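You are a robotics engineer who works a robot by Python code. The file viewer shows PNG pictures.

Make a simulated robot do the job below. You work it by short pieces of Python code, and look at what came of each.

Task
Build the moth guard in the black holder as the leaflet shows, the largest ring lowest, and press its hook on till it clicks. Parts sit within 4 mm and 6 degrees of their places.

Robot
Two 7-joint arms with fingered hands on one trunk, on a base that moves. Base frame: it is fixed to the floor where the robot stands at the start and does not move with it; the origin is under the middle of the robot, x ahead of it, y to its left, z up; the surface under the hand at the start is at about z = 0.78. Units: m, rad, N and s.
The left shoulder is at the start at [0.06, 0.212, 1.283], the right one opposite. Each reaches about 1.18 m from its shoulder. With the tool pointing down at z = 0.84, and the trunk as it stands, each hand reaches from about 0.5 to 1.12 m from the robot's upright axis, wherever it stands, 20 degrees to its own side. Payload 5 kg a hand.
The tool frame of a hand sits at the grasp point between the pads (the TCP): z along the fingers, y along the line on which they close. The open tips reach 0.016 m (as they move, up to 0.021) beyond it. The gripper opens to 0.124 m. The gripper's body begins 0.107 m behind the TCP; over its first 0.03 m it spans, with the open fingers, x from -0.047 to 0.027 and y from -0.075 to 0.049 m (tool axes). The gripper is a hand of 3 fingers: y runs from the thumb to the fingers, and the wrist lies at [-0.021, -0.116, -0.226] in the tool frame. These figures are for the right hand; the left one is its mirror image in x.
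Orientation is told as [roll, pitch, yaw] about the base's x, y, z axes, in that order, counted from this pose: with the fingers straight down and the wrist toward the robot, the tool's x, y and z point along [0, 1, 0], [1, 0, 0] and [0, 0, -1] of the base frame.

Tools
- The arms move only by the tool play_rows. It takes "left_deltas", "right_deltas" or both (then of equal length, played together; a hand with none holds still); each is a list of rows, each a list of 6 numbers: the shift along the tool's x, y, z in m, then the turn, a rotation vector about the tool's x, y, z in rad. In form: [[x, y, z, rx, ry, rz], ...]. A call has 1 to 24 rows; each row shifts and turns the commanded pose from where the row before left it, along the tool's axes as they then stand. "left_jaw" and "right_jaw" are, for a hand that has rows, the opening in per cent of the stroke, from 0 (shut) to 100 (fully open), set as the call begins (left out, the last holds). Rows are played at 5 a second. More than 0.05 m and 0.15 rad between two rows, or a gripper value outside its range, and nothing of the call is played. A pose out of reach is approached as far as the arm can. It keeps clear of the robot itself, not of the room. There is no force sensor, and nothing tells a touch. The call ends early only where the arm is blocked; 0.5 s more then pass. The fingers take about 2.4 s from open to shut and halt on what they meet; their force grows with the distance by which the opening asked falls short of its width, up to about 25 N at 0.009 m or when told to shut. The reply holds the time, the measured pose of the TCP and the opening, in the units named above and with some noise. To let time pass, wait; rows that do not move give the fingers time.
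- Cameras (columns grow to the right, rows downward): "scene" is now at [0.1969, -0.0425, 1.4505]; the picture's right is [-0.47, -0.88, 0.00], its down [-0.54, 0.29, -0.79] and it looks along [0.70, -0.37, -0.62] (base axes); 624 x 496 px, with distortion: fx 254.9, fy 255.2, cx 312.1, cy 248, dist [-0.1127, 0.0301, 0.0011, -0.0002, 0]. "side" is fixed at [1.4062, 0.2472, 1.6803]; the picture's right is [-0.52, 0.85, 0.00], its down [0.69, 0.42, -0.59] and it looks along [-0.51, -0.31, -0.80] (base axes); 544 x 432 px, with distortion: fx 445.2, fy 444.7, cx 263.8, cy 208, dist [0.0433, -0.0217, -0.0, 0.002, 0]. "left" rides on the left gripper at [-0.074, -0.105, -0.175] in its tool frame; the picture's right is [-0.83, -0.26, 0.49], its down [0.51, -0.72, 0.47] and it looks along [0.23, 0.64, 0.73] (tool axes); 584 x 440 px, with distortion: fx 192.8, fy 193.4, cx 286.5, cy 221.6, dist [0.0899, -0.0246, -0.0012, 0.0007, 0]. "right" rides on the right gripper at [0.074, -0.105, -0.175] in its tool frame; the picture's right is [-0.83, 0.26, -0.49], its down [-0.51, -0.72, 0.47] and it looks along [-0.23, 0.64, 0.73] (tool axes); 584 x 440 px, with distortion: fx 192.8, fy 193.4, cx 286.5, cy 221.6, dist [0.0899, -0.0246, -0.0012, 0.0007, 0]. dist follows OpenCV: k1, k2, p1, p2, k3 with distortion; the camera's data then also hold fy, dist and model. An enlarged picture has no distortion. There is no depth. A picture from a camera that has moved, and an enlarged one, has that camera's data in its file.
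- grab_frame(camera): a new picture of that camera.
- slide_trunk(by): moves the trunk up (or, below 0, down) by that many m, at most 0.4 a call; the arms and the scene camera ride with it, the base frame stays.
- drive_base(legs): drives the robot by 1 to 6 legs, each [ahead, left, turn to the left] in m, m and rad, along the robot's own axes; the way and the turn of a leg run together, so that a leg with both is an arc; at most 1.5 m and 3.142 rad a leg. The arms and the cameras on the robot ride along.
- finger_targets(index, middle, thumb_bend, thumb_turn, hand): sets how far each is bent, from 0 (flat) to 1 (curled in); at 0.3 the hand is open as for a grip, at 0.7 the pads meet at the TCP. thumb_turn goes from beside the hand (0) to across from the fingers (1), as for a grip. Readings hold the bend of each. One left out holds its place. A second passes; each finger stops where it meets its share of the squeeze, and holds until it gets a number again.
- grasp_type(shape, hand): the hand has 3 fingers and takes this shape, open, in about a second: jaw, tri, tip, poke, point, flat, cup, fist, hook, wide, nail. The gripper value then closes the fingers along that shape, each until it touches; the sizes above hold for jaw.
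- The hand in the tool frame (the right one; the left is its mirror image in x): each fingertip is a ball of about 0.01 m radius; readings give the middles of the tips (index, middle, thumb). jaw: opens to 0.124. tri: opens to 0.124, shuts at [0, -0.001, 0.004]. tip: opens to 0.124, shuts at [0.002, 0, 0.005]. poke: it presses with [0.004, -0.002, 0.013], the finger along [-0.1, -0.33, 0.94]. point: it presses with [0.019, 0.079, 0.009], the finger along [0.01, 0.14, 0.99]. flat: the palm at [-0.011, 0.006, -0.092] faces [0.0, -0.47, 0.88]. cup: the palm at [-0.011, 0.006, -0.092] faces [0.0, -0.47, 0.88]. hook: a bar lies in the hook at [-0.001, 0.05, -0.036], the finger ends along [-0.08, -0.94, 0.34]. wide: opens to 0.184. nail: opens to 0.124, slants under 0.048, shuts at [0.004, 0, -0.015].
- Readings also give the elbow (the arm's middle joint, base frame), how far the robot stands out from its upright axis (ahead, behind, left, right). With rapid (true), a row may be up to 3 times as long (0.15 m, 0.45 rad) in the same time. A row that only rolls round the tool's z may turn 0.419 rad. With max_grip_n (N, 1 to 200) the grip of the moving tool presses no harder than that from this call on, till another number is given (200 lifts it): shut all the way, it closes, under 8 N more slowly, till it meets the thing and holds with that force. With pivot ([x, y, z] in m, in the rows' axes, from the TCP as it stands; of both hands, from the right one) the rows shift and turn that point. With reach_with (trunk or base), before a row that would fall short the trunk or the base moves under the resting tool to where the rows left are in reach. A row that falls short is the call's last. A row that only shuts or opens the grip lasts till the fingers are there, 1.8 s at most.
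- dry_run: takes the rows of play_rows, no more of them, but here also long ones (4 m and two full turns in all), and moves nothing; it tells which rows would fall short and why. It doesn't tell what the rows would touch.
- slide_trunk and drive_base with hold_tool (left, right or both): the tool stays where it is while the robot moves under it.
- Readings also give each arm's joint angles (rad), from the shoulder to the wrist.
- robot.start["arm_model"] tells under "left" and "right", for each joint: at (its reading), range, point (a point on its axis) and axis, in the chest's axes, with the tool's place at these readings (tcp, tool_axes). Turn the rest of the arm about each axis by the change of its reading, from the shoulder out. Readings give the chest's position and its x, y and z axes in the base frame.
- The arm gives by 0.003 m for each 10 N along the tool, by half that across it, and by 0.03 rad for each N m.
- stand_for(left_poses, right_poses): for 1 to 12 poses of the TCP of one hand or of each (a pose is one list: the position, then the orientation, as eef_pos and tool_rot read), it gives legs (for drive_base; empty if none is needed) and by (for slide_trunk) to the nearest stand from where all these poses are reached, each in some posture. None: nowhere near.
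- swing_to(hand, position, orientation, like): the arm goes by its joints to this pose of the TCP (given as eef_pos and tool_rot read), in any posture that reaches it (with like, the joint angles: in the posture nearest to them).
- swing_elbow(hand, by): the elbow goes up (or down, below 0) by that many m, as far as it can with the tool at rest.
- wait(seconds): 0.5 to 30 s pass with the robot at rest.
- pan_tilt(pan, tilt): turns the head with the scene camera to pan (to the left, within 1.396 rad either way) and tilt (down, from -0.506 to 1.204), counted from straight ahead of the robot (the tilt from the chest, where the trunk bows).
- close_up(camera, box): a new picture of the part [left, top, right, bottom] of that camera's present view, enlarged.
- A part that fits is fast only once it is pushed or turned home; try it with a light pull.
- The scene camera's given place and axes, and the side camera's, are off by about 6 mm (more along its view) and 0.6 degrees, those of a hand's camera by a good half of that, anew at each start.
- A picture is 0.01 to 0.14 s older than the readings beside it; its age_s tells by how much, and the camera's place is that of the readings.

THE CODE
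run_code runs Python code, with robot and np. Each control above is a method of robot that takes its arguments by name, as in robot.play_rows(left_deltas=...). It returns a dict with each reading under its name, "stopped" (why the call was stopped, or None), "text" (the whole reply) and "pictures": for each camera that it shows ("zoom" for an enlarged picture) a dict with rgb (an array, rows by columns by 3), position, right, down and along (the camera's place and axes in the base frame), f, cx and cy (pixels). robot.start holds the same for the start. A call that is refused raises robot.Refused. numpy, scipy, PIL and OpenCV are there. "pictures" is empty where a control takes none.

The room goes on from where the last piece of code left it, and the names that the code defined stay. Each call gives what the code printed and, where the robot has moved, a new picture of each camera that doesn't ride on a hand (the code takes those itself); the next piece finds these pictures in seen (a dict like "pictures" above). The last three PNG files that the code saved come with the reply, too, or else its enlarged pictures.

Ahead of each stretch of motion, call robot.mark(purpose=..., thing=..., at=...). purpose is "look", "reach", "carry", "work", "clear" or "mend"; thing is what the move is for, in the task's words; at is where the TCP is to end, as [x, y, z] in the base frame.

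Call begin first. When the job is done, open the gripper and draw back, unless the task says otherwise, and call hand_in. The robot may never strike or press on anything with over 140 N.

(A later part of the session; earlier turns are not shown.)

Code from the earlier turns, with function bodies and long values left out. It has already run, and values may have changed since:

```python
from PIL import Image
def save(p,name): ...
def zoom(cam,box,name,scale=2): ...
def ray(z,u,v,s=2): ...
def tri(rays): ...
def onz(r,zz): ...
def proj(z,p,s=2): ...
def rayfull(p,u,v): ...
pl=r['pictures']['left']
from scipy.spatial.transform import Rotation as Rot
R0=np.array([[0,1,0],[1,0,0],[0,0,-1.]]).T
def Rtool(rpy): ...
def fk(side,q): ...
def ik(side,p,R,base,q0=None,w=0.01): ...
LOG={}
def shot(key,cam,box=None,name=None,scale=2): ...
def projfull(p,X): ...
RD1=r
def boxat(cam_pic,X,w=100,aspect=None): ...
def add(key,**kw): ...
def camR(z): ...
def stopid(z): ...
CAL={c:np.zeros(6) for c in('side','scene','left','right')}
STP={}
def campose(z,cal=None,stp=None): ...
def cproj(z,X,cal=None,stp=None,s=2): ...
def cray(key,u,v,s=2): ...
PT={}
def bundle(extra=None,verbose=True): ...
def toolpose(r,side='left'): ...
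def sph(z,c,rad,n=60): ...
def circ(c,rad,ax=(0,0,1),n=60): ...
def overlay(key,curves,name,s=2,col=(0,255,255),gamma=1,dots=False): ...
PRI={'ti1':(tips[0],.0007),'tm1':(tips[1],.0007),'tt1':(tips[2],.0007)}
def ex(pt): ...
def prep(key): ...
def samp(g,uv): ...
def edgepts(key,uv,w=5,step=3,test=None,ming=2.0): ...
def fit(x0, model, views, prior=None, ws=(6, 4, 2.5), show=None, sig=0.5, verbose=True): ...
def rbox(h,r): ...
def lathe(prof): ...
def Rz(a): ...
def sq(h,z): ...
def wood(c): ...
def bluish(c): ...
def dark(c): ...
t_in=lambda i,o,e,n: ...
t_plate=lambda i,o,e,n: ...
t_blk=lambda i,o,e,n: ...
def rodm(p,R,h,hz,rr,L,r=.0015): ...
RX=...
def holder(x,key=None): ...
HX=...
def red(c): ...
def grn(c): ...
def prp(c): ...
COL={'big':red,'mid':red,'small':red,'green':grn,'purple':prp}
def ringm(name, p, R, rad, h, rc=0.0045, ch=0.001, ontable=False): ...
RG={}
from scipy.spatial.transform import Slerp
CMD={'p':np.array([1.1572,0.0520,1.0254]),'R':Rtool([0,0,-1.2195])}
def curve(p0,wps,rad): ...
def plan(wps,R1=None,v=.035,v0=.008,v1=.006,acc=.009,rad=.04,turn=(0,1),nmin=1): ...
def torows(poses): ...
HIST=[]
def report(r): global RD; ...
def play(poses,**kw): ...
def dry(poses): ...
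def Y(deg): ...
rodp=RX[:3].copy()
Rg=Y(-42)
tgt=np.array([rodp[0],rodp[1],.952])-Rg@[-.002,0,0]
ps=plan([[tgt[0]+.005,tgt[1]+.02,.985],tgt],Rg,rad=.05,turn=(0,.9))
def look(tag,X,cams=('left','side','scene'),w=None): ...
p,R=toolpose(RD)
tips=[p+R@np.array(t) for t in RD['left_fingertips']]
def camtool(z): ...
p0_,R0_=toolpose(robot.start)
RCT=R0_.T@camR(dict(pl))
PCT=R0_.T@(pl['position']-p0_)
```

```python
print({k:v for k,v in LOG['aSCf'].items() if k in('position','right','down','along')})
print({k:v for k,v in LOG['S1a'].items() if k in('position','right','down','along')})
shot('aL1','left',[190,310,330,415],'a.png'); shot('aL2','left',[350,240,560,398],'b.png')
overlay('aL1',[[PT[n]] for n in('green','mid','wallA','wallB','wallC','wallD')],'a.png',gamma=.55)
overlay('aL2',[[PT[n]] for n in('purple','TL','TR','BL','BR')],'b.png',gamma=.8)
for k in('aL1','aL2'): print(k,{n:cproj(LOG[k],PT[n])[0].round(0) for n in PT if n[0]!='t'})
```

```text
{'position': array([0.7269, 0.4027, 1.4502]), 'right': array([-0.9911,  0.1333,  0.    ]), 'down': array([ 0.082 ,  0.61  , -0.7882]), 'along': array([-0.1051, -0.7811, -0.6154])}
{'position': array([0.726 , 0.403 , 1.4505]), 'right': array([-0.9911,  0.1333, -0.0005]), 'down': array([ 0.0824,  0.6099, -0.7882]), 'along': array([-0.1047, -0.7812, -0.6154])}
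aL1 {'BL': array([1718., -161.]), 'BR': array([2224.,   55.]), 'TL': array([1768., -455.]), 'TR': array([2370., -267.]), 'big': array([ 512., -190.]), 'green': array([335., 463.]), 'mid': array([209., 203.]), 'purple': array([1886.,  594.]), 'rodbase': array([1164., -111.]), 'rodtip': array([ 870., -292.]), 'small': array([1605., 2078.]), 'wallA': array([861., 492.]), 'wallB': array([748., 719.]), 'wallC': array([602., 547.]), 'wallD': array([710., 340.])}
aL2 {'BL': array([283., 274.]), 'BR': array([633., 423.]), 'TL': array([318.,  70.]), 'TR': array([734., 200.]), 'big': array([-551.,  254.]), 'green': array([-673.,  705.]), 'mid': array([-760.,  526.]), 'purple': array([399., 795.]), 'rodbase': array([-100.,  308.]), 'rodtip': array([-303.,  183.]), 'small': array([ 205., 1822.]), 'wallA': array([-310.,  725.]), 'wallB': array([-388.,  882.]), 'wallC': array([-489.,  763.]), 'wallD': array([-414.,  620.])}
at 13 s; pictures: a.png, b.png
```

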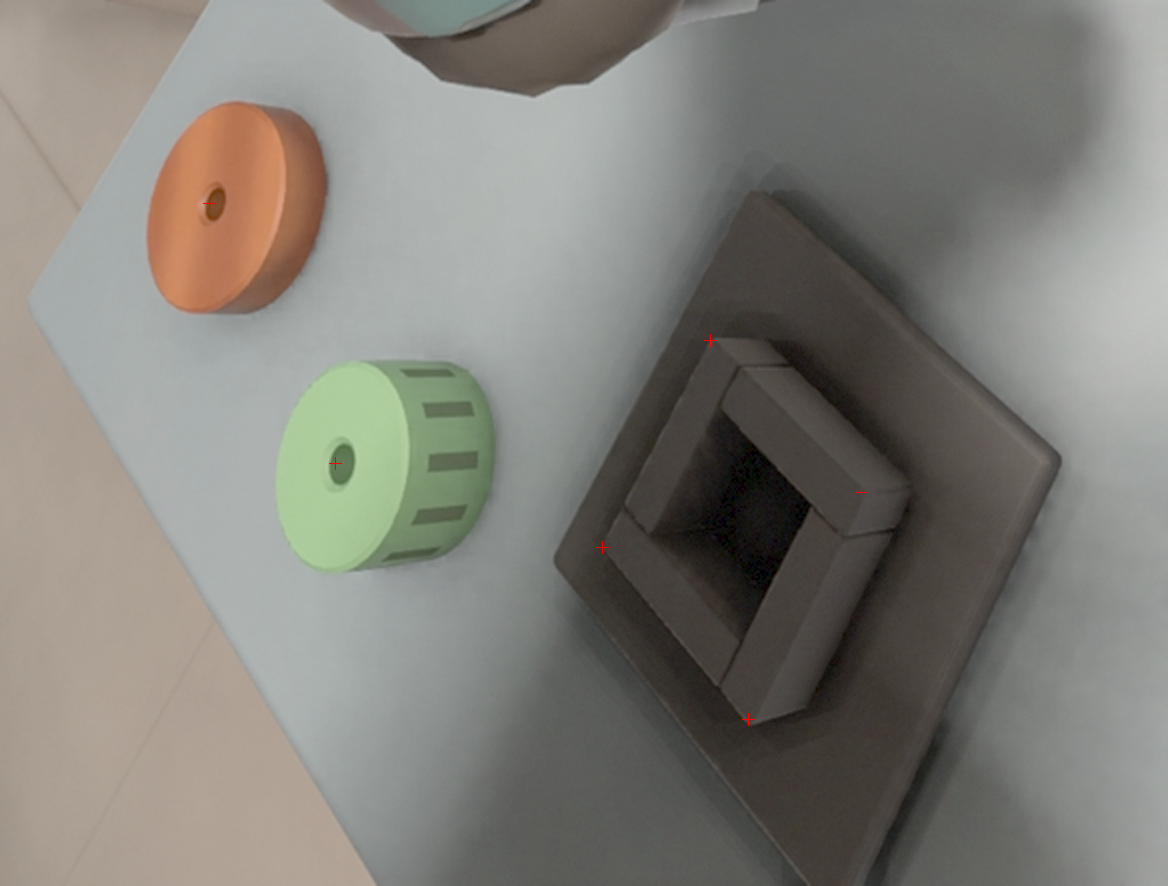

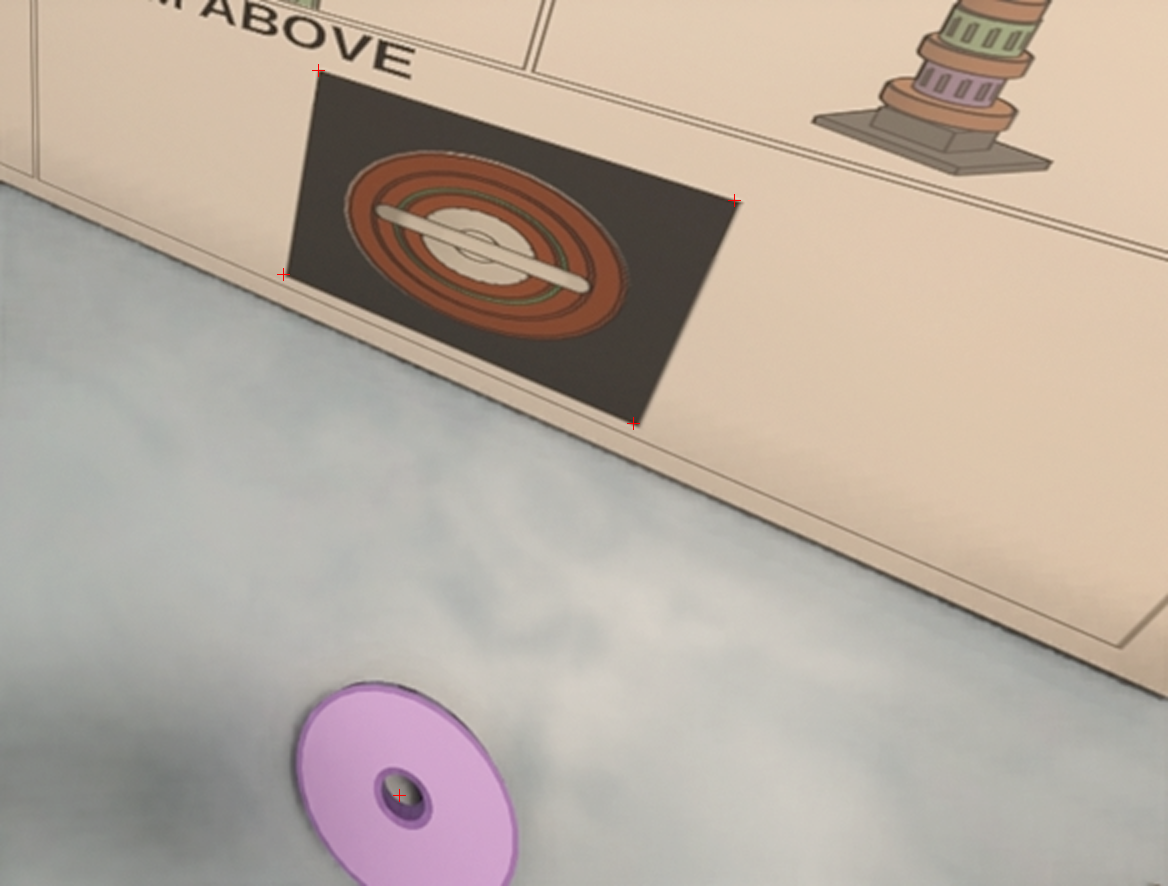

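```python
add('aL1',mid=(213,204,1.5),green=(340,464,1.5),wallD=(716,338,2),wallC=(606,546,2),wallB=(754,723,2),wallA=(869,492,3))
add('aL2',TL=(320,70),TR=(740,203),BL=(286,276),BR=(639,427),purple=(403,798))
add('aLE',rodtip=(438,441,4),rodbase=(820,677,2),ti2=(260,166,5),tt2=(393,608,8))
add('aSI',ti2=(410,255,3),tt2=(710,181,3),tm2=(513,60,3),rodtip=(596,279,2),rodbase=(725,641,2))
pc,Rc=camtool(LOG['aLEf']); PCT=np.array([-.0743,-.1045,-.1754]); pc,Rc=camtool(LOG['aLEf']); print(pc,p)
pm=(pc+p)/2
for n,t in zip(('ti2','tm2','tt2'),RD['left_fingertips']): PRI[n]=(pm+R@np.array(t),.0006); PT[n]=PRI[n][0].copy()
bundle(ex)
print('tips-prior',[(n,((PT[n]-PRI[n][0])*1000).round(1)) for n in PRI])
mid=(PT['ti2']+PT['tt2'])/2; print('rod rel. to middle of the tips, tool axes',R.T@(PT['rodtip']-mid))
```

```text
[ 1.0877 -0.2194  0.9518] [ 1.0877 -0.219   0.951 ]
cost 53.509523317799406 272
side [-0.0043 -0.0079  0.0003 -0.0066 -0.0025 -0.0008] [0.0016 0.0016 0.0012 0.0018 0.0017 0.0014]
scene [-0.0037 -0.0045 -0.0085 -0.0047 -0.0159 -0.0131] [0.0014 0.0011 0.0012 0.0013 0.0016 0.0014]
left [ 0.0041 -0.001   0.0009 -0.0067 -0.0063 -0.0011] [0.0006 0.0005 0.0007 0.0011 0.0012 0.0012]
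left [-0.32 -0.1   0.09  0.33 -0.24 -0.08]
left [-0.22 -0.18  0.05  0.13 -0.64 -0.11]
left [ 0.74  0.26 -0.13 -0.66  0.73  0.16]
scene [ 0.12  0.12 -0.02 -0.2   0.5  -0.55]
scene [-0.15 -0.15  0.    0.15 -0.63  0.44]
BL [ 1.0015 -0.2674  0.7946] [0.0004 0.0005 0.0007]
BR [ 0.9332 -0.2633  0.7954] [0.0005 0.0005 0.0007]
TL [ 0.9991 -0.3012  0.8538] [0.0004 0.0005 0.0007]
TR [ 0.9313 -0.2973  0.8536] [0.0005 0.0005 0.0009]
big [ 1.2503 -0.1678  0.7955] [0.0005 0.0006 0.0007]
green [ 1.198  -0.0426  0.8094] [0.0005 0.0005 0.0006]
mid [ 1.2791 -0.0529  0.7954] [0.0005 0.0005 0.0007]
purple [ 0.9548 -0.1771  0.8096] [0.0004 0.0004 0.0006]
rodbase [ 1.0842 -0.2193  0.8045] [0.0004 0.0004 0.0007]
rodtip [ 1.084  -0.2194  0.9259] [0.0004 0.0004 0.0006]
small [ 0.9456 -0.0232  0.7955] [0.0005 0.0004 0.0007]
ti1 [ 1.174  -0.0177  1.0224] [0.0006 0.0006 0.0006]
ti2 [ 1.1052 -0.2362  0.9467] [0.0004 0.0004 0.0005]
tm1 [ 1.1968 -0.0096  1.0212] [0.0005 0.0005 0.0006]
tm2 [ 1.0935 -0.2068  1.0085] [0.0005 0.0005 0.0005]
tt1 [1.1323 0.1201 1.0231] [0.0005 0.0005 0.0006]
tt2 [ 1.0679 -0.2027  0.9478] [0.0004 0.0004 0.0006]
wallA [ 1.0928 -0.1031  0.8067] [0.0004 0.0004 0.0006]
wallB [ 1.0958 -0.0637  0.8068] [0.0004 0.0004 0.0006]
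wallC [ 1.1353 -0.0665  0.8068] [0.0004 0.0004 0.0006]
wallD [ 1.1324 -0.1062  0.8066] [0.0004 0.0004 0.0006]
res S1a wallB [-2.  -0.8]
tips-prior [('ti1', array([ 0.3, -0.2,  0.5])), ('tm1', array([ 0.6, -0.4,  0.3])), ('tt1', array([-0.2, -0.3, -0.2])), ('ti2', array([-0.1,  0. ,  0.2])), ('tm2', array([ 0.1,  0.1, -0.1])), ('tt2', array([-0.4,  0.2, -0.5]))]
rod rel. to middle of the tips, tool axes [-0.0016 -0.002   0.0214]
at 13 s; pictures: none, as the robot has not moved
```

```python
rodp=np.r_[PT['rodbase'][:2]*.5+PT['rodtip'][:2]*.5,.7797]
CMD['p']=np.array([1.0875,-.2191,.9514])
tgt=np.r_[rodp[:2],.899]-Rg@[-.0013,-.0004,0]
robot.mark(purpose='reach',thing='rod with its square foot',at=tgt.tolist())
play(plan([np.r_[tgt[:2],.94],tgt],v=.016,acc=.005,v1=.004,rad=.01),left_jaw=13)
p,R=toolpose(RD); tips=[p+R@np.array(t) for t in RD['left_fingertips']]
look('b',[rodp,rodp+[0,0,.148],tips[0],tips[2]],cams=('left','side'))
pc,Rc=camtool(LOG['bLEf']); print(pc,p); pm=(pc+p)/2; tips=[pm+R@np.array(t) for t in RD['left_fingertips']]
print('rod in tool',R.T@(rodp-pm))
for k,n in(('bLE','a.png'),('bSI','b.png')): overlay(k,[sph(LOG[k],t,.01) for t in tips]+[[rodp+[0,0,.146]],[rodp+[0,0,.0245]]],n,gamma=.7,dots=True)
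```

```text
t 14.2 stopped None ["left joints allow a turn about the tool's z of: [2.443, -1.396]"]
 cmd [ 1.0853 -0.2187  0.899 ] [  0.   0. -42.]  read-cmd mm [0.5 1.5 0.6] deg [-0.16 -0.01 -0.06]
 width 0.0158 tips [[-0.0021, 0.0176, 0.0054], [0.0129, -0.0039, -0.0572], [-0.0007, -0.0185, 0.0036]] bend [0.64, 0.93, 0.66, 1.0] 
 q [1.264, 0.195, -0.689, 1.344, 0.091, -1.607, 1.012] elbow [1.1172, 0.2904, 0.9989] chest [0.7133, 0.5619, 1.2924] relbow [0.4681, 0.1602, 0.9262]
[ 1.0851 -0.2157  0.9   ] [ 1.0858 -0.2172  0.8996]
rod in tool [-0.0028  0.0007  0.1201]
at 14 s; pictures: scene, side, a.png, b.png
```

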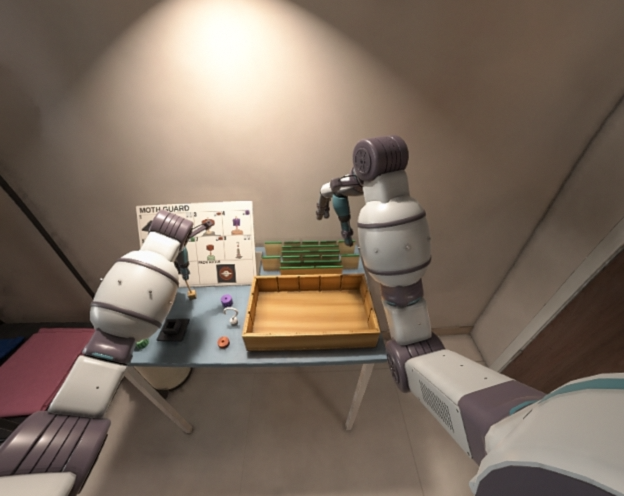

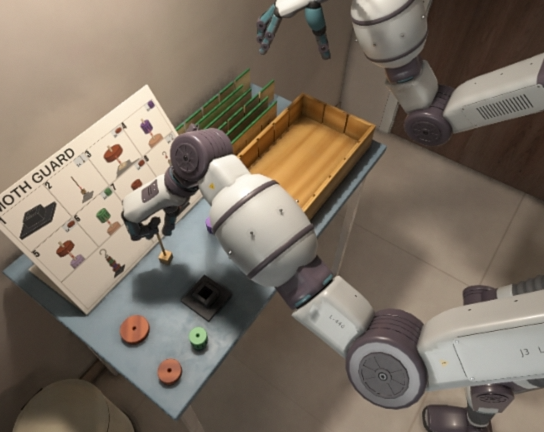

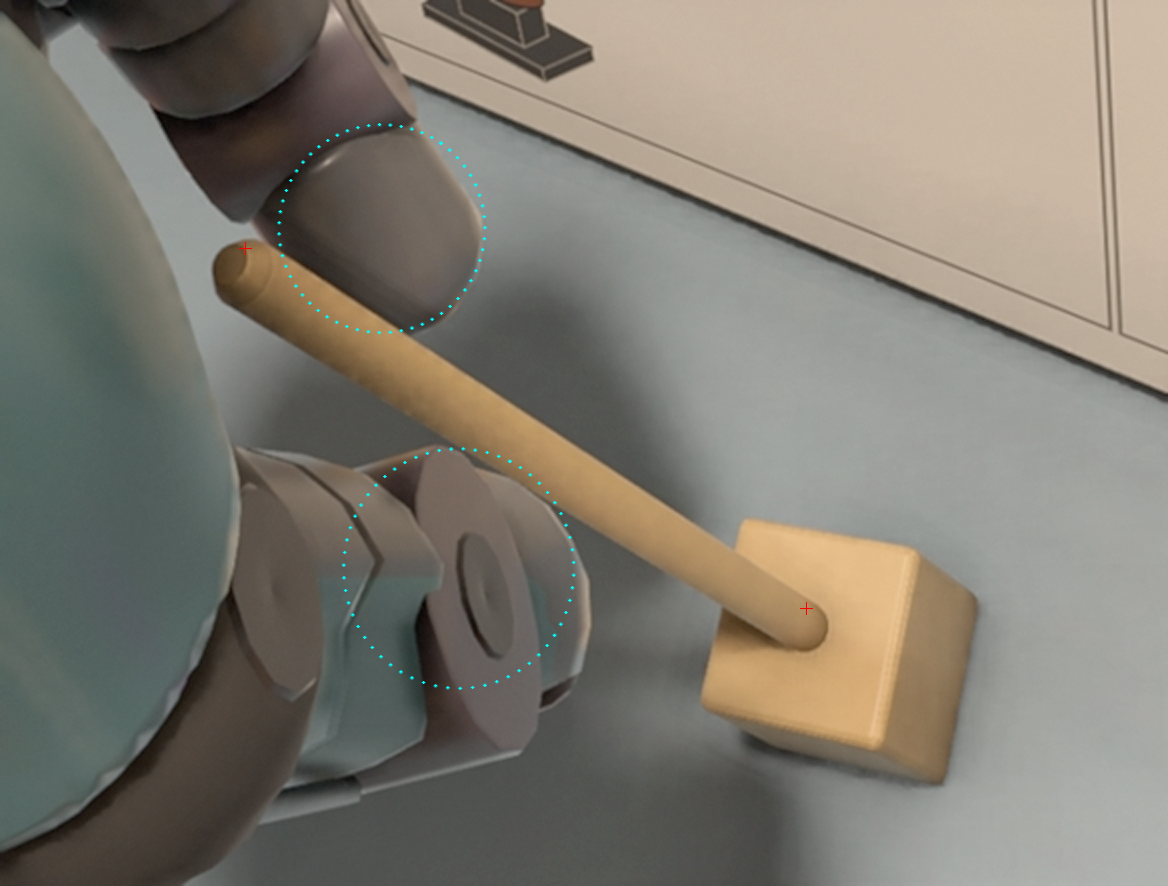

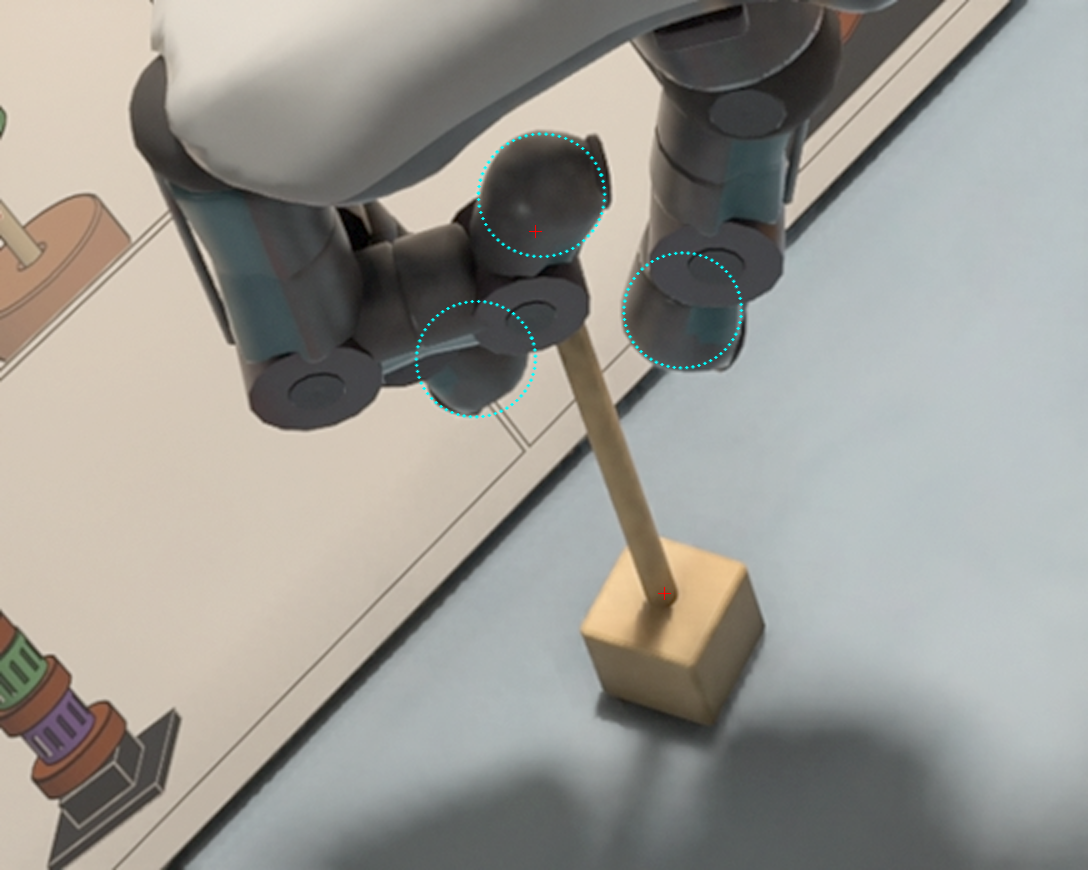

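```python
HEs=[(pl,robot.start),(LOG['L1'],RD1),(LOG['aLEf'],{'left_eef_pos':HIST[1][2],'left_tool_rot':Rot.from_matrix(HIST[1][3]@R0.T).as_euler('xyz')}),(LOG['bLEf'],RD)]
RCT=Rot.from_matrix([toolpose(r_)[1].T@camR(z) for z,r_ in HEs]).mean().as_matrix(); print(RCT.T)
def HE(): return PCT+RCT@CAL['left'][:3], RCT@Rot.from_rotvec(CAL['left'][3:]).as_matrix()
def stp_for(key,p,R):
    # stop offset that puts the hand camera on the tool pose (p,R)
    z=LOG[key]; hp,hR=HE(); Rs=camR(z); d=np.r_[Rs.T@(p+R@hp-z['position']),Rot.from_matrix(Rs.T@R@hR).as_rotvec()]-CAL['left']
    return {stopid(z):d}
def dpose(x,p,R): return p+x[:3], Rot.from_rotvec(x[3:6]).as_matrix()@R
RODD=[.01185,.0122,.00295,.148,.0012]; rodR=Rz(RX[3])
def m(x,k):
    return rodm(rodp,rodR,*RODD),stp_for(k,*dpose(x,CMD['p'],CMD['R']))
x=fit(np.zeros(6),m,['bLE'],prior=lambda x:x/np.array([.001]*3+[.002]*3)*3,ws=(12,8,4,2.5),show='a.png'); print(x*1000)
pt_,Rt_=dpose(x,CMD['p'],CMD['R']); print('rod at pad height in tool',Rt_.T@(np.r_[rodp[:2],.895]-pt_))
```

```text
[[-0.8303 -0.2621  0.4918]
 [ 0.5069 -0.7217  0.4713]
 [ 0.2314  0.6406  0.7322]]
n 308 med res px 0.16171544757187384
[ 0.2742  1.3236  1.1202 -2.6353 -0.9901  0.081 ]
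rod at pad height in tool [-0.0025  0.0003  0.0051]
at 14 s; pictures: a.png
```

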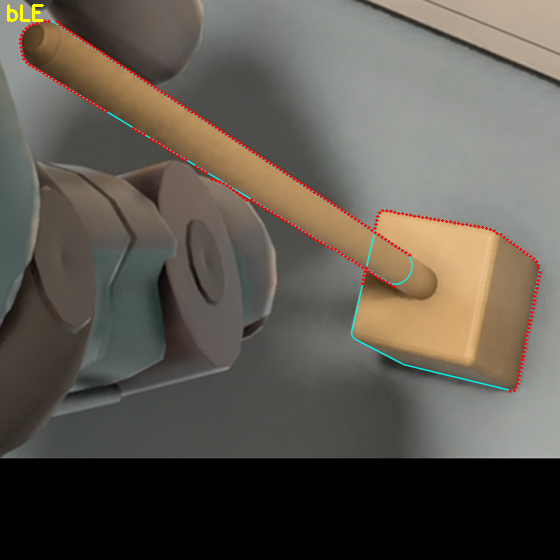

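```python
CMD['p']=pt_.copy()
tgt=CMD['p']+Rg@[-.0007,.0005,0]
play([(tgt,Rg)]*4,left_jaw=0,max_grip_n=7)
look('c',[rodp,rodp+[0,0,.148]],cams=('left','side','scene'))
def m(x,k):
    pp,RR=dpose(x,rodp+[0,0,.115],rodR); mm=rodm(pp-RR@[0,0,.115],RR,*RODD)
    return mm,(stp_for(k,*dpose(x[6:],CMD['p'],CMD['R'])) if LOG[k]['cam']=='left' else None)
x=fit(np.zeros(12),m,['cLE','cSI'],prior=lambda x:x/np.array([.003]*3+[.1]*3+[.0005]*3+[.002]*3)*3,ws=(12,8,4,2.5),show='a.png'); print(x*1000)
Image.fromarray(LOG['cLE']['rgb']).resize((1168,886),Image.LANCZOS).save('b.png')
```

```text
t 15.9 stopped None ["left joints allow a turn about the tool's z of: [2.443, -1.396]"]
 cmd [ 1.0855 -0.2182  0.9001] [  0.   0. -42.]  read-cmd mm [ 1.6  1.1 -1. ] deg [-0.04 -0.04 -0.23]
 width 0.0 tips [[-0.0038, 0.0106, 0.0053], [0.0133, -0.0052, -0.0658], [0.0001, -0.0099, 0.0047]] bend [0.67, 0.98, 0.7, 1.0] 
 q [1.264, 0.197, -0.689, 1.344, 0.091, -1.606, 1.011] elbow [1.1172, 0.2904, 0.9989] chest [0.7132, 0.5617, 1.2924] relbow [0.4681, 0.1602, 0.9262]
n 261 med res px 0.7584952723029454
[ -0.3024  -0.8893  -0.7746  14.9675  34.2883 -47.6678   0.0171  -0.0557   0.0658  -0.0047   0.1464   0.0188]
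at 16 s; pictures: scene, side, a.png, b.png
```

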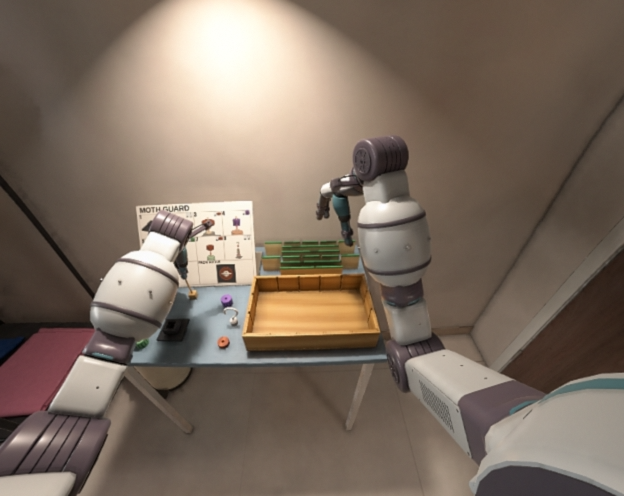

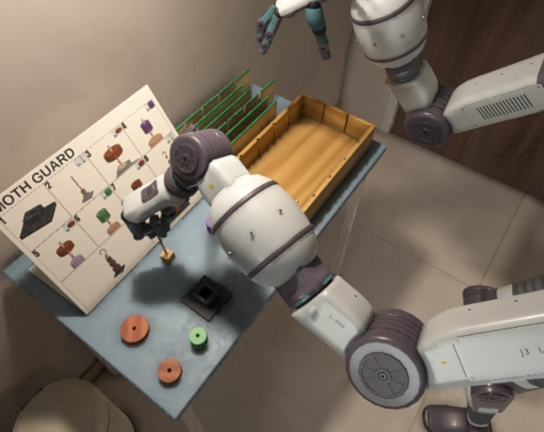

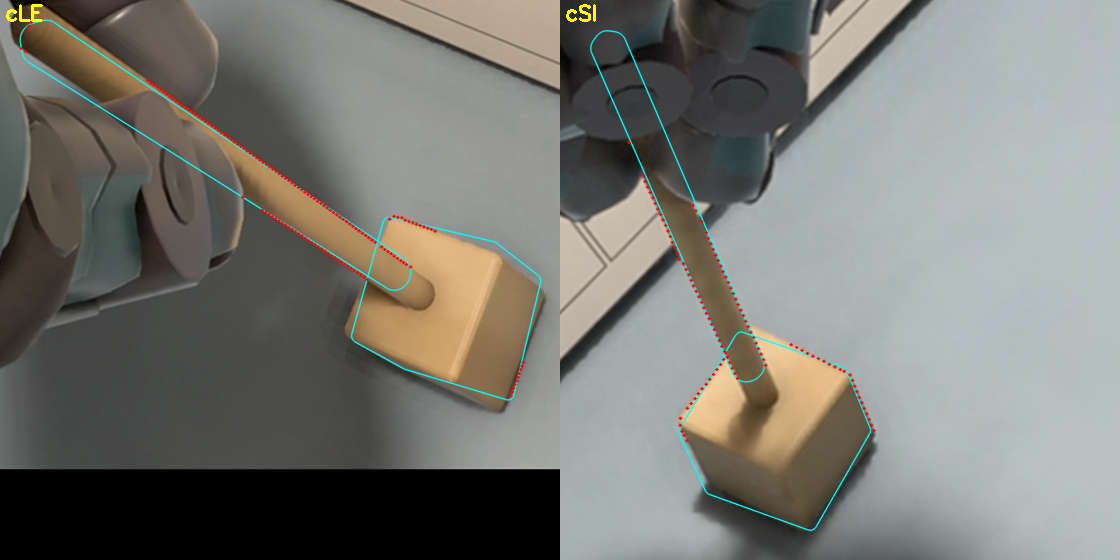

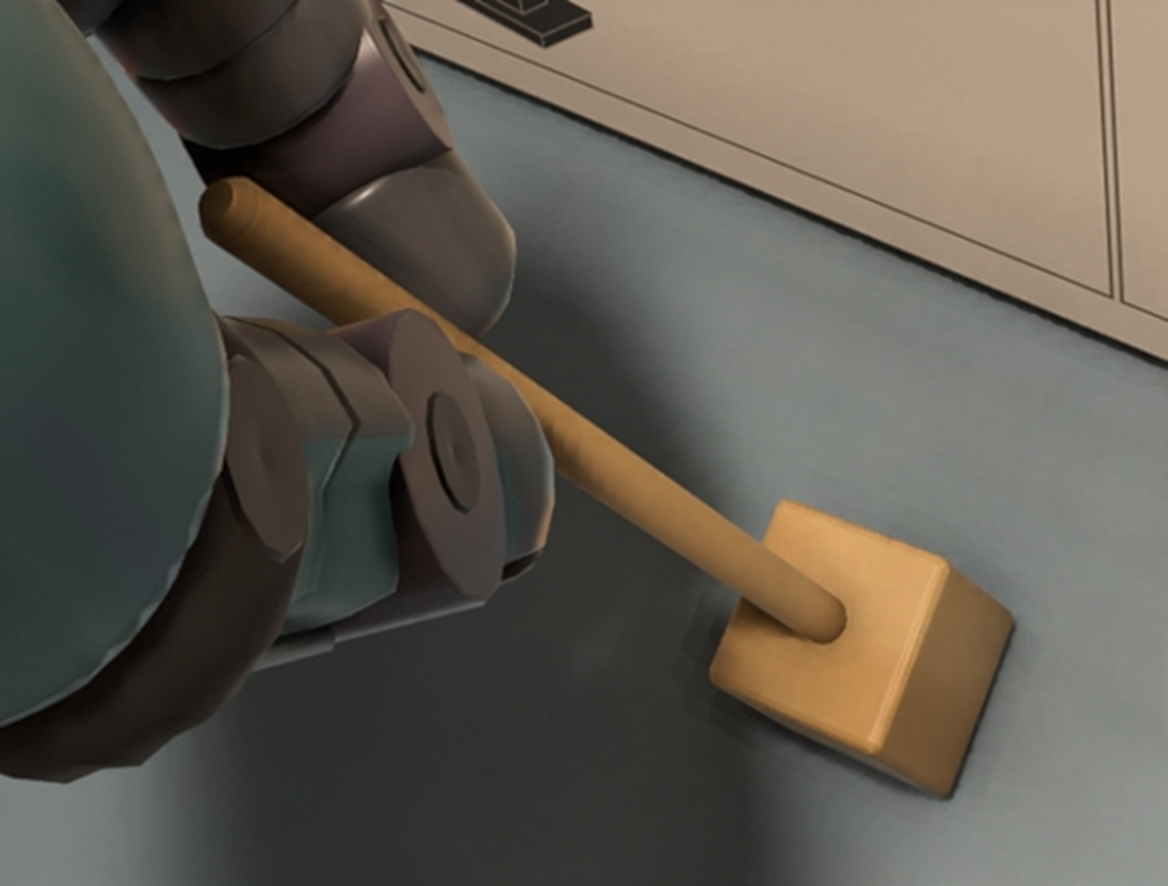

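```python
def m(x,k):
    pp,RR=dpose(x,rodp+[0,0,.115],rodR); mm=rodm(pp-RR@[0,0,.115],RR,*RODD)
    return mm,(stp_for(k,*dpose(x[6:],CMD['p'],CMD['R'])) if LOG[k]['cam']=='left' else None)
x0=np.zeros(12); x0[:6]=[0,0,0,.01,.035,-.2]
x=fit(x0,m,['cLE','cSI','cSC'],prior=lambda x:x/np.array([.003]*3+[.1,.1,1]+[.0005]*3+[.002]*3)*3,ws=(12,12,8,4,2.5),show='a.png'); print(x*1000)
pp,RR=dpose(x,rodp+[0,0,.115],rodR); pt_,Rt_=dpose(x[6:],CMD['p'],CMD['R'])
print('rod point',Rt_.T@(pp-pt_),'axis',Rt_.T@RR[:,2],'foot',pp-RR@[0,0,.115],'yaw',np.degrees(np.arctan2(RR[1,0],RR[0,0])))
tips=[pt_+Rt_@np.array(t) for t in RD['left_fingertips']]
shot('cS2','side',boxat(LOG['cSIf'],[tips[0],tips[2]],50))
overlay('cS2',[sph(LOG['cS2'],t,.01) for t in tips],'b.png',gamma=.55,dots=True)
overlay('cSC',[sph(LOG['cSC'],t,.01) for t in tips],'c.png',gamma=.55,dots=True)
```

```text
n 477 med res px 0.2659302336440703
[   0.0445   -1.2246   -0.4327   18.2221   42.2389 -186.1786    0.5976    0.0494    0.0592   -6.7265    0.1648   -0.1292]
rod point [-0.0031  0.0002  0.0059] axis [ 0.0055  0.0491 -0.9988] foot [ 1.0795 -0.218   0.7794] yaw 1.751205730918458
at 16 s; pictures: a.png, b.png, c.png
```

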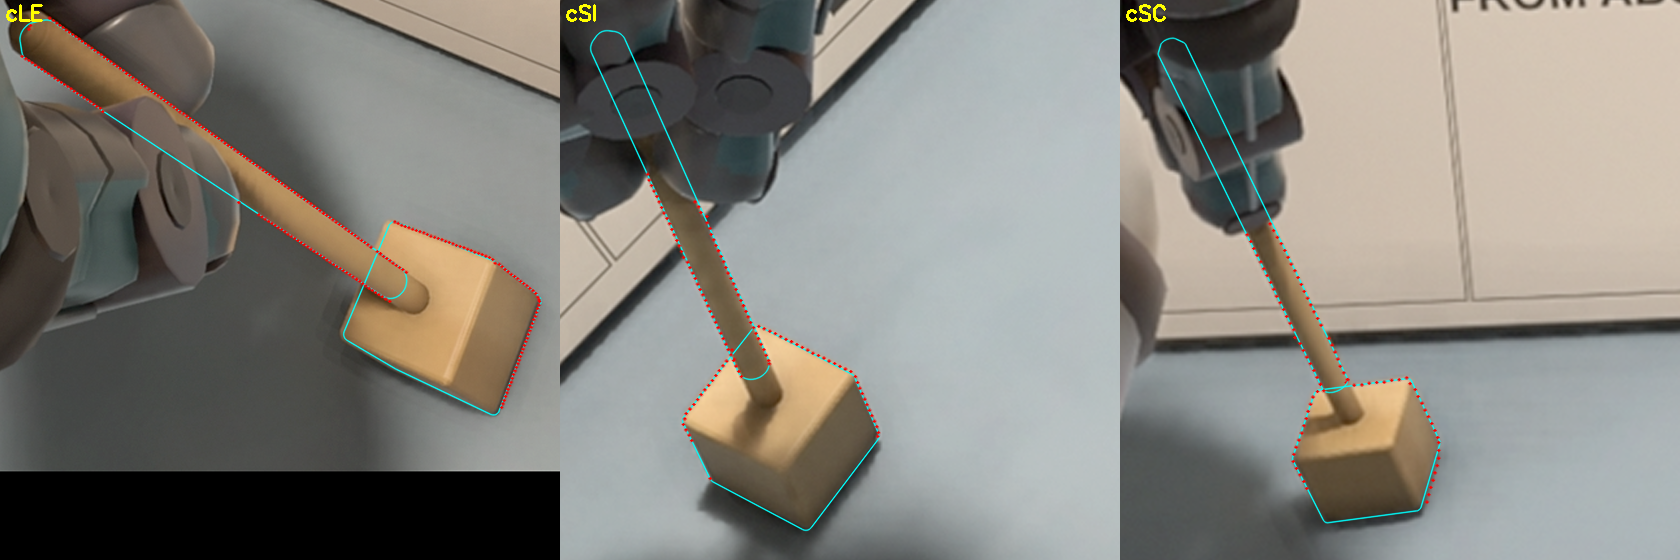

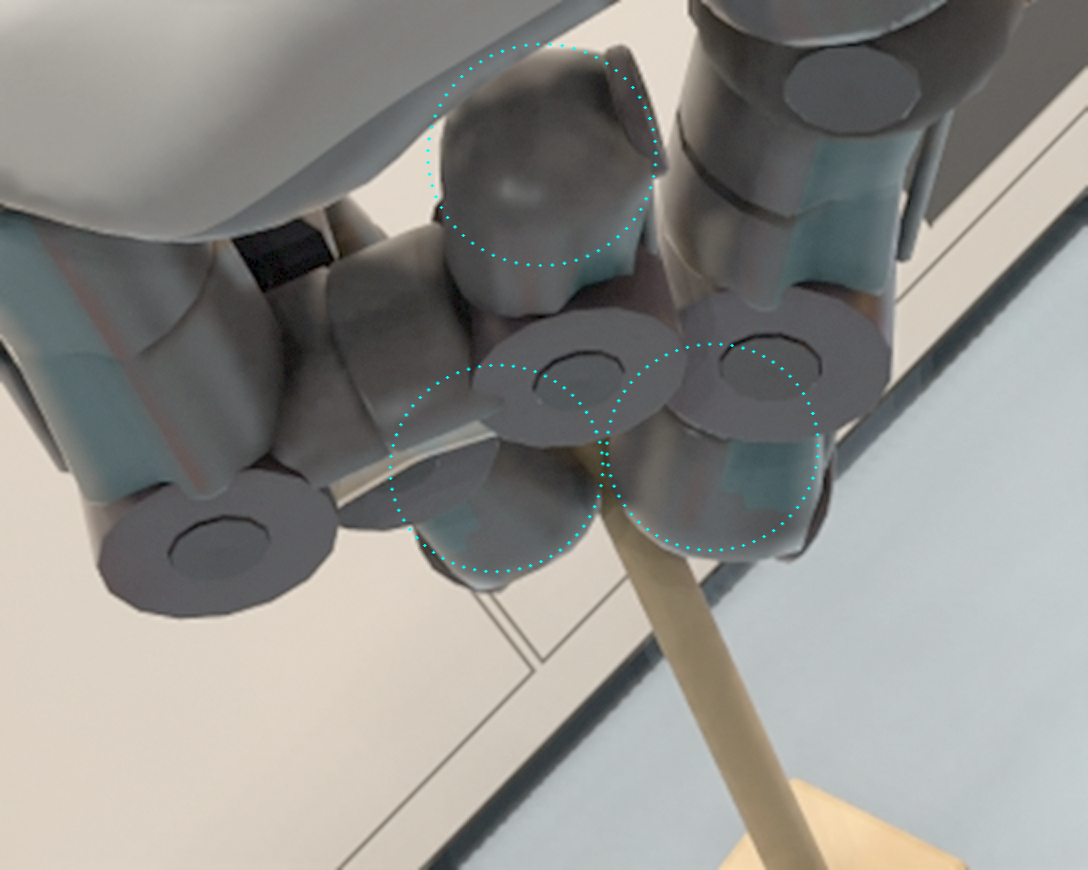

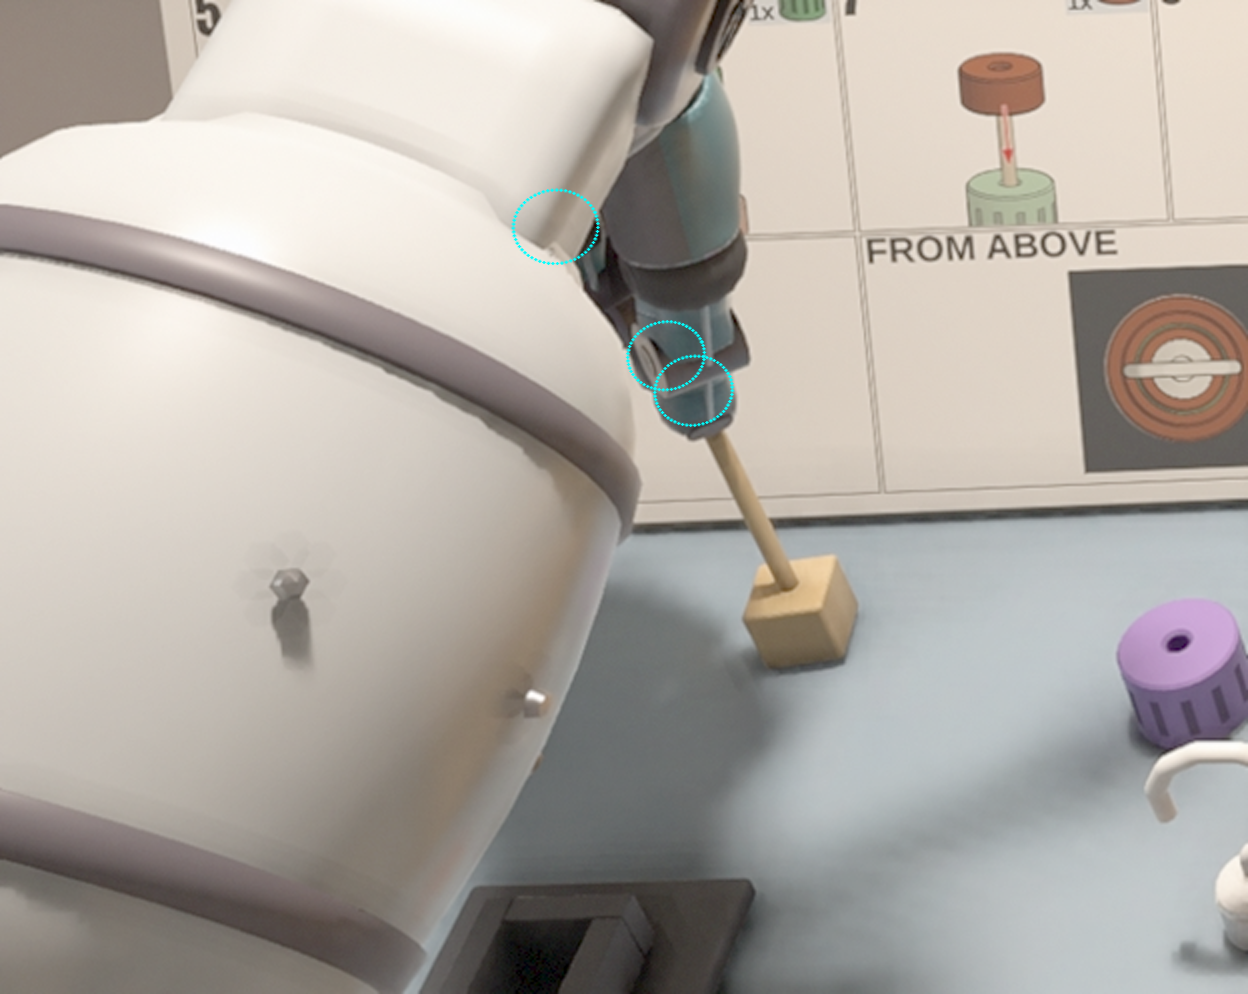

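```python
HX[:3]=[1.1141,-.0849,.8068]; HX[3]=np.radians(-4.6)
foot=pp-RR@[0,0,.115]
Fp=CMD['R'].T@(foot-CMD['p']); FR=CMD['R'].T@RR   # rod in the commanded tool frame
def toolfor(pobj,Robj,Fp,FR):
    R=Robj@FR.T; return np.array(pobj)-R@Fp,R
tp,tR=toolfor([HX[0],HX[1],.8135],Rz(HX[3]),Fp,FR); print(tp,np.degrees(Rot.from_matrix(tR@R0.T).as_euler('xyz')))
ps=plan([CMD['p']+[0,0,.052],tp+[0,0,.018],tp],tR,v=.022,v0=.005,acc=.005,v1=.003,rad=[.028,.018],turn=(.12,.85)); dry(ps)
robot.mark(purpose='carry',thing='rod into the black holder',at=(tp-[0,0,.026]).tolist())
play(ps)
hc=HX[:3]
look('d',[hc+[.03,.03,-.02],hc+[-.03,-.03,-.02],hc+[.03,-.03,-.02],hc+[-.03,.03,-.02],hc+[0,0,.06]])
for k,n in(('dLE','a.png'),('dSI','b.png'),('dSC','c.png')): overlay(k,[],n,gamma=.65)
```

```text
[ 1.1154 -0.0825  0.9343] [  0.6072  -2.561  -48.3384]
13 rows; every row is in reach
left fingertips at the last pose, as now bent (base frame): [[1.12, -0.093, 0.928], [1.119, -0.067, 0.999], [1.109, -0.074, 0.929]]
t 18.8 stopped None ["left joints allow a turn about the tool's z of: [4.189, -1.396]"]
 cmd [ 1.1154 -0.0825  0.9343] [  0.61  -2.56 -48.34]  read-cmd mm [-0.6 -0.3 -0. ] deg [0.18 0.21 0.38]
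 width 0.0 tips [[-0.0038, 0.0106, 0.0053], [0.013, -0.0028, -0.071], [-0.0009, -0.0096, 0.003]] bend [0.67, 1.0, 0.7, 1.0] 
 q [1.094, 0.426, -0.63, 1.82, 0.175, -1.745, 0.948] elbow [1.1925, 0.3947, 0.9586] chest [0.7133, 0.5616, 1.2921] relbow [0.4681, 0.1602, 0.9262]
at 19 s; pictures: scene, side, a.png, b.png, c.png
```

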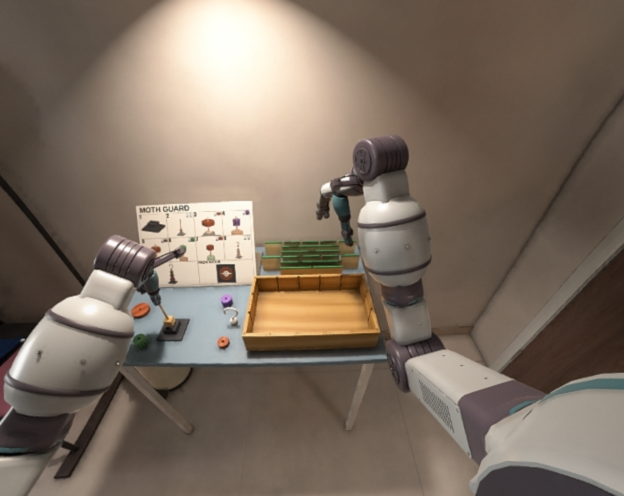

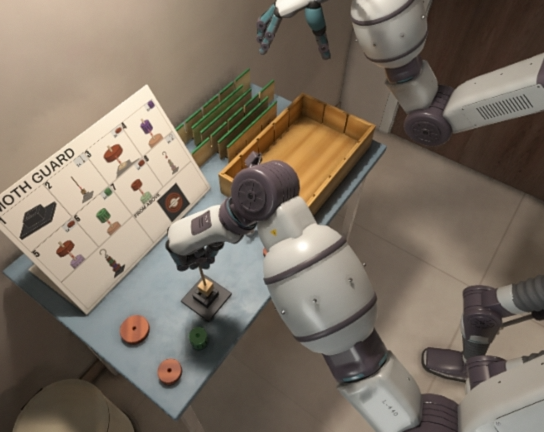

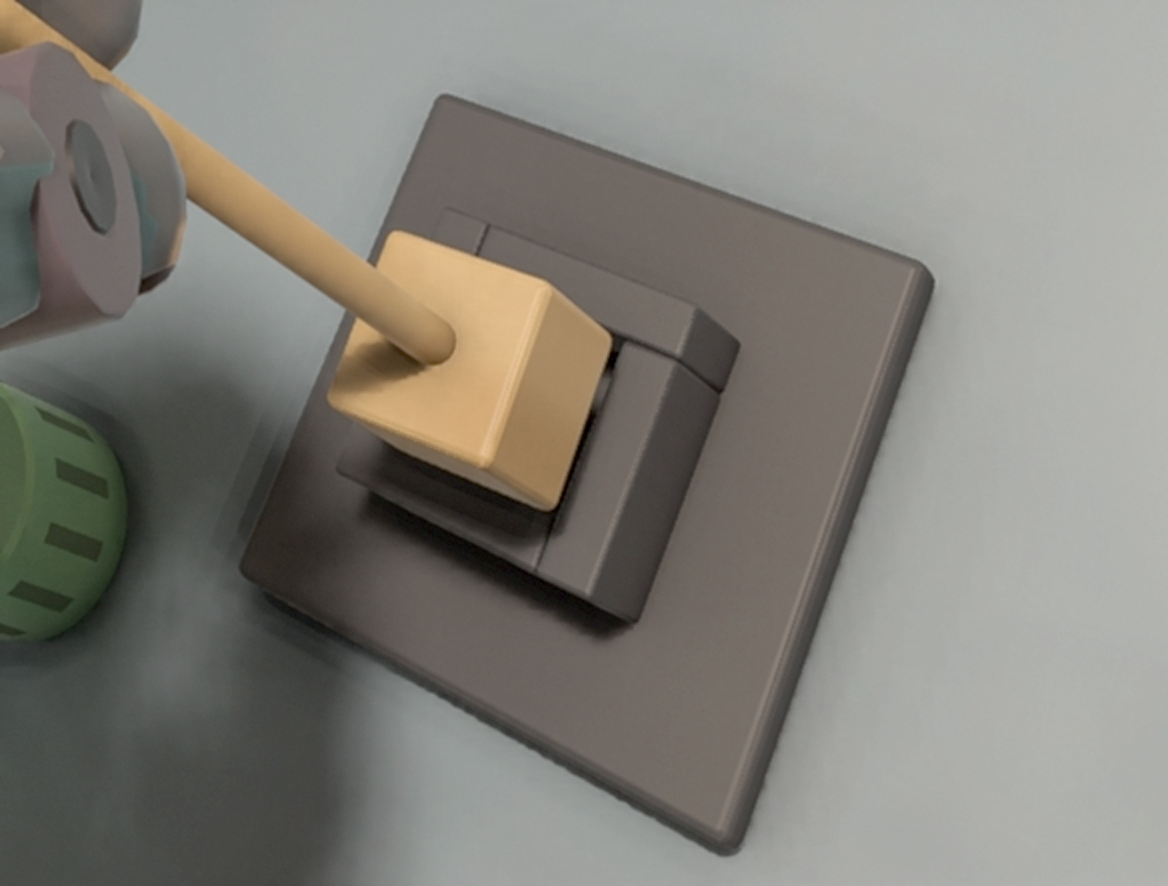

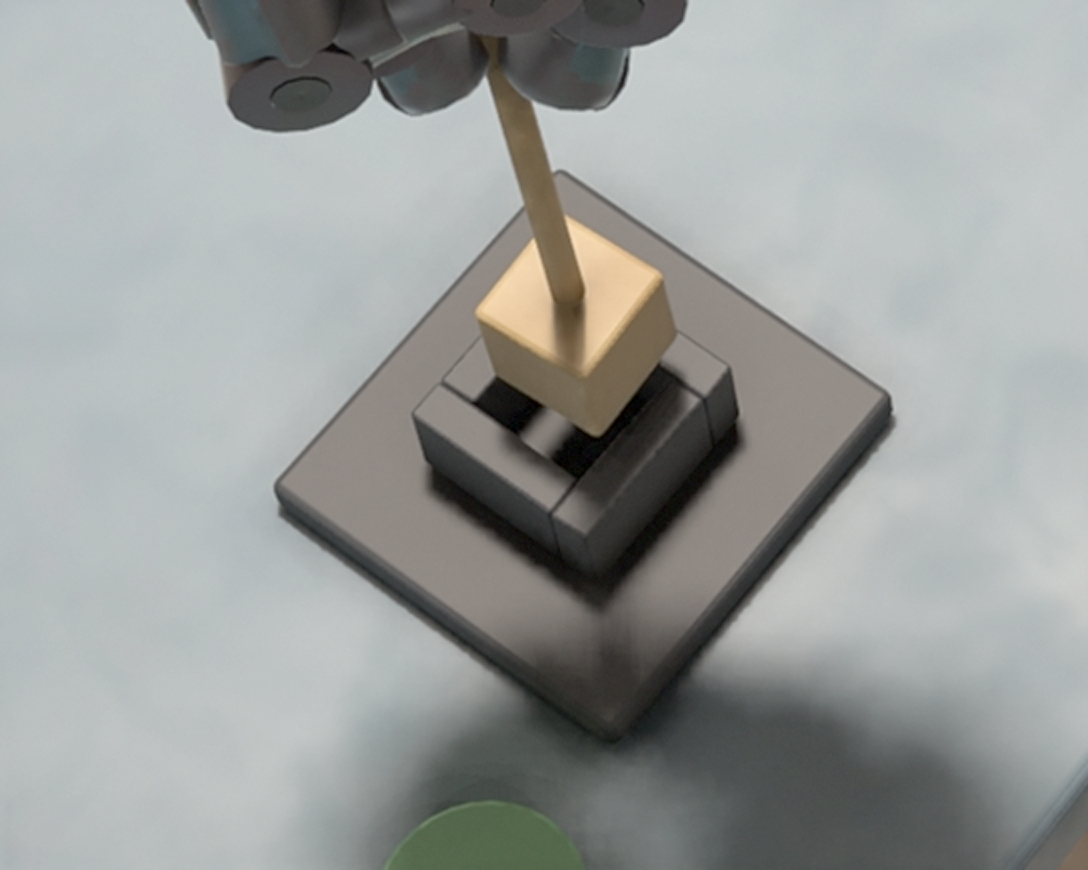

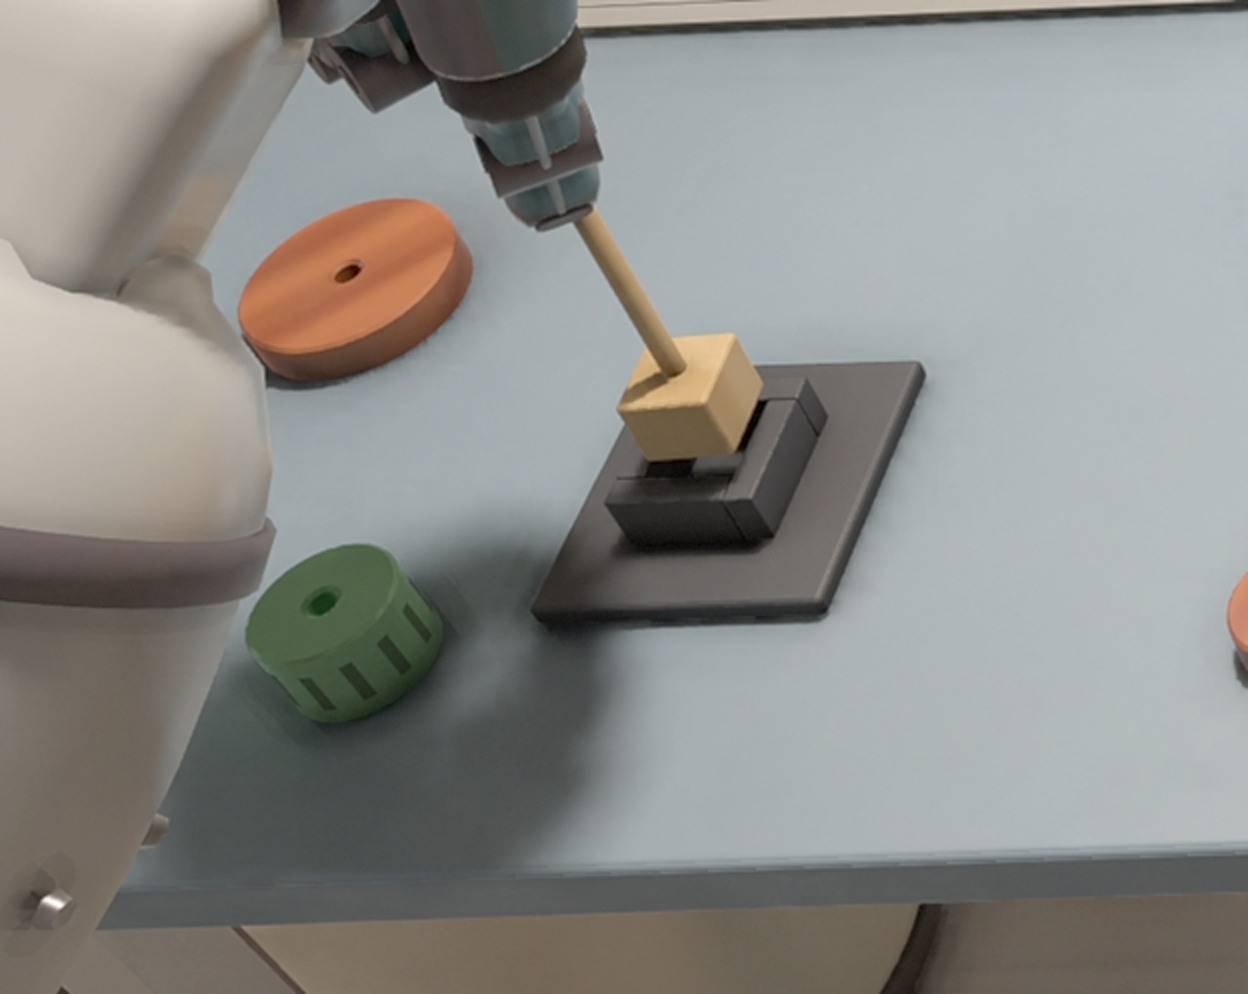

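```python
def camoff(key,t):
    z=LOG[key]; return {stopid(z):STP.get(stopid(z),np.zeros(6))+np.r_[camR(z).T@t,0,0,0]}
def stps(k,x):
    # x: 6 for the hand, 3 for the head camera, 3 for the side camera
    c=LOG[k]['cam']
    if c=='left': return stp_for(k,*dpose(x[:6],CMD['p'],CMD['R']))
    return camoff(k,x[6:9] if c=='scene' else x[9:12])
SIGC=np.array([.001]*3+[.003]*3+[.0008]*3+[.0003]*3)
t_blk=lambda i,o,e,n:wood(i)&~wood(o)
def measure_rod(tag,foot0,R0r,ws=(10,7,4,2.5),show='a.png'):
    def m(x,k):
        pp,RR=dpose(x,foot0,R0r); mm=rodm(pp,RR,*RODD); mm.update(holder(HX,k)); return mm,stps(k,x[6:])
    x=fit(np.zeros(18),m,[tag+'LE',tag+'SI',tag+'SC'],prior=lambda x:x/np.r_[[.01]*3,[.1,.1,1],SIGC]*3,ws=ws,show=show)
    pp,RR=dpose(x,foot0,R0r)
    print('cams',(x[6:]*1000).round(1)); print('foot-pocket mm',((pp-HX[:3])*1000).round(2),'rot deg',np.degrees(Rot.from_matrix(RR@Rz(HX[3]).T).as_rotvec()).round(2))
    return pp,RR,x
pp,RR,x=measure_rod('d',np.array([HX[0],HX[1],.8135]),Rz(HX[3]))
```

```text
n 942 med res px 0.36226091310966524
cams [ -3.2   0.4   1.5  -6.3  -5.9 -32.1   0.2  -0.5   0.2   0.2   0.1  -0. ]
foot-pocket mm [-3.62  1.38  9.14] rot deg [0.78 0.35 0.95]
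at 19 s; pictures: a.png
```

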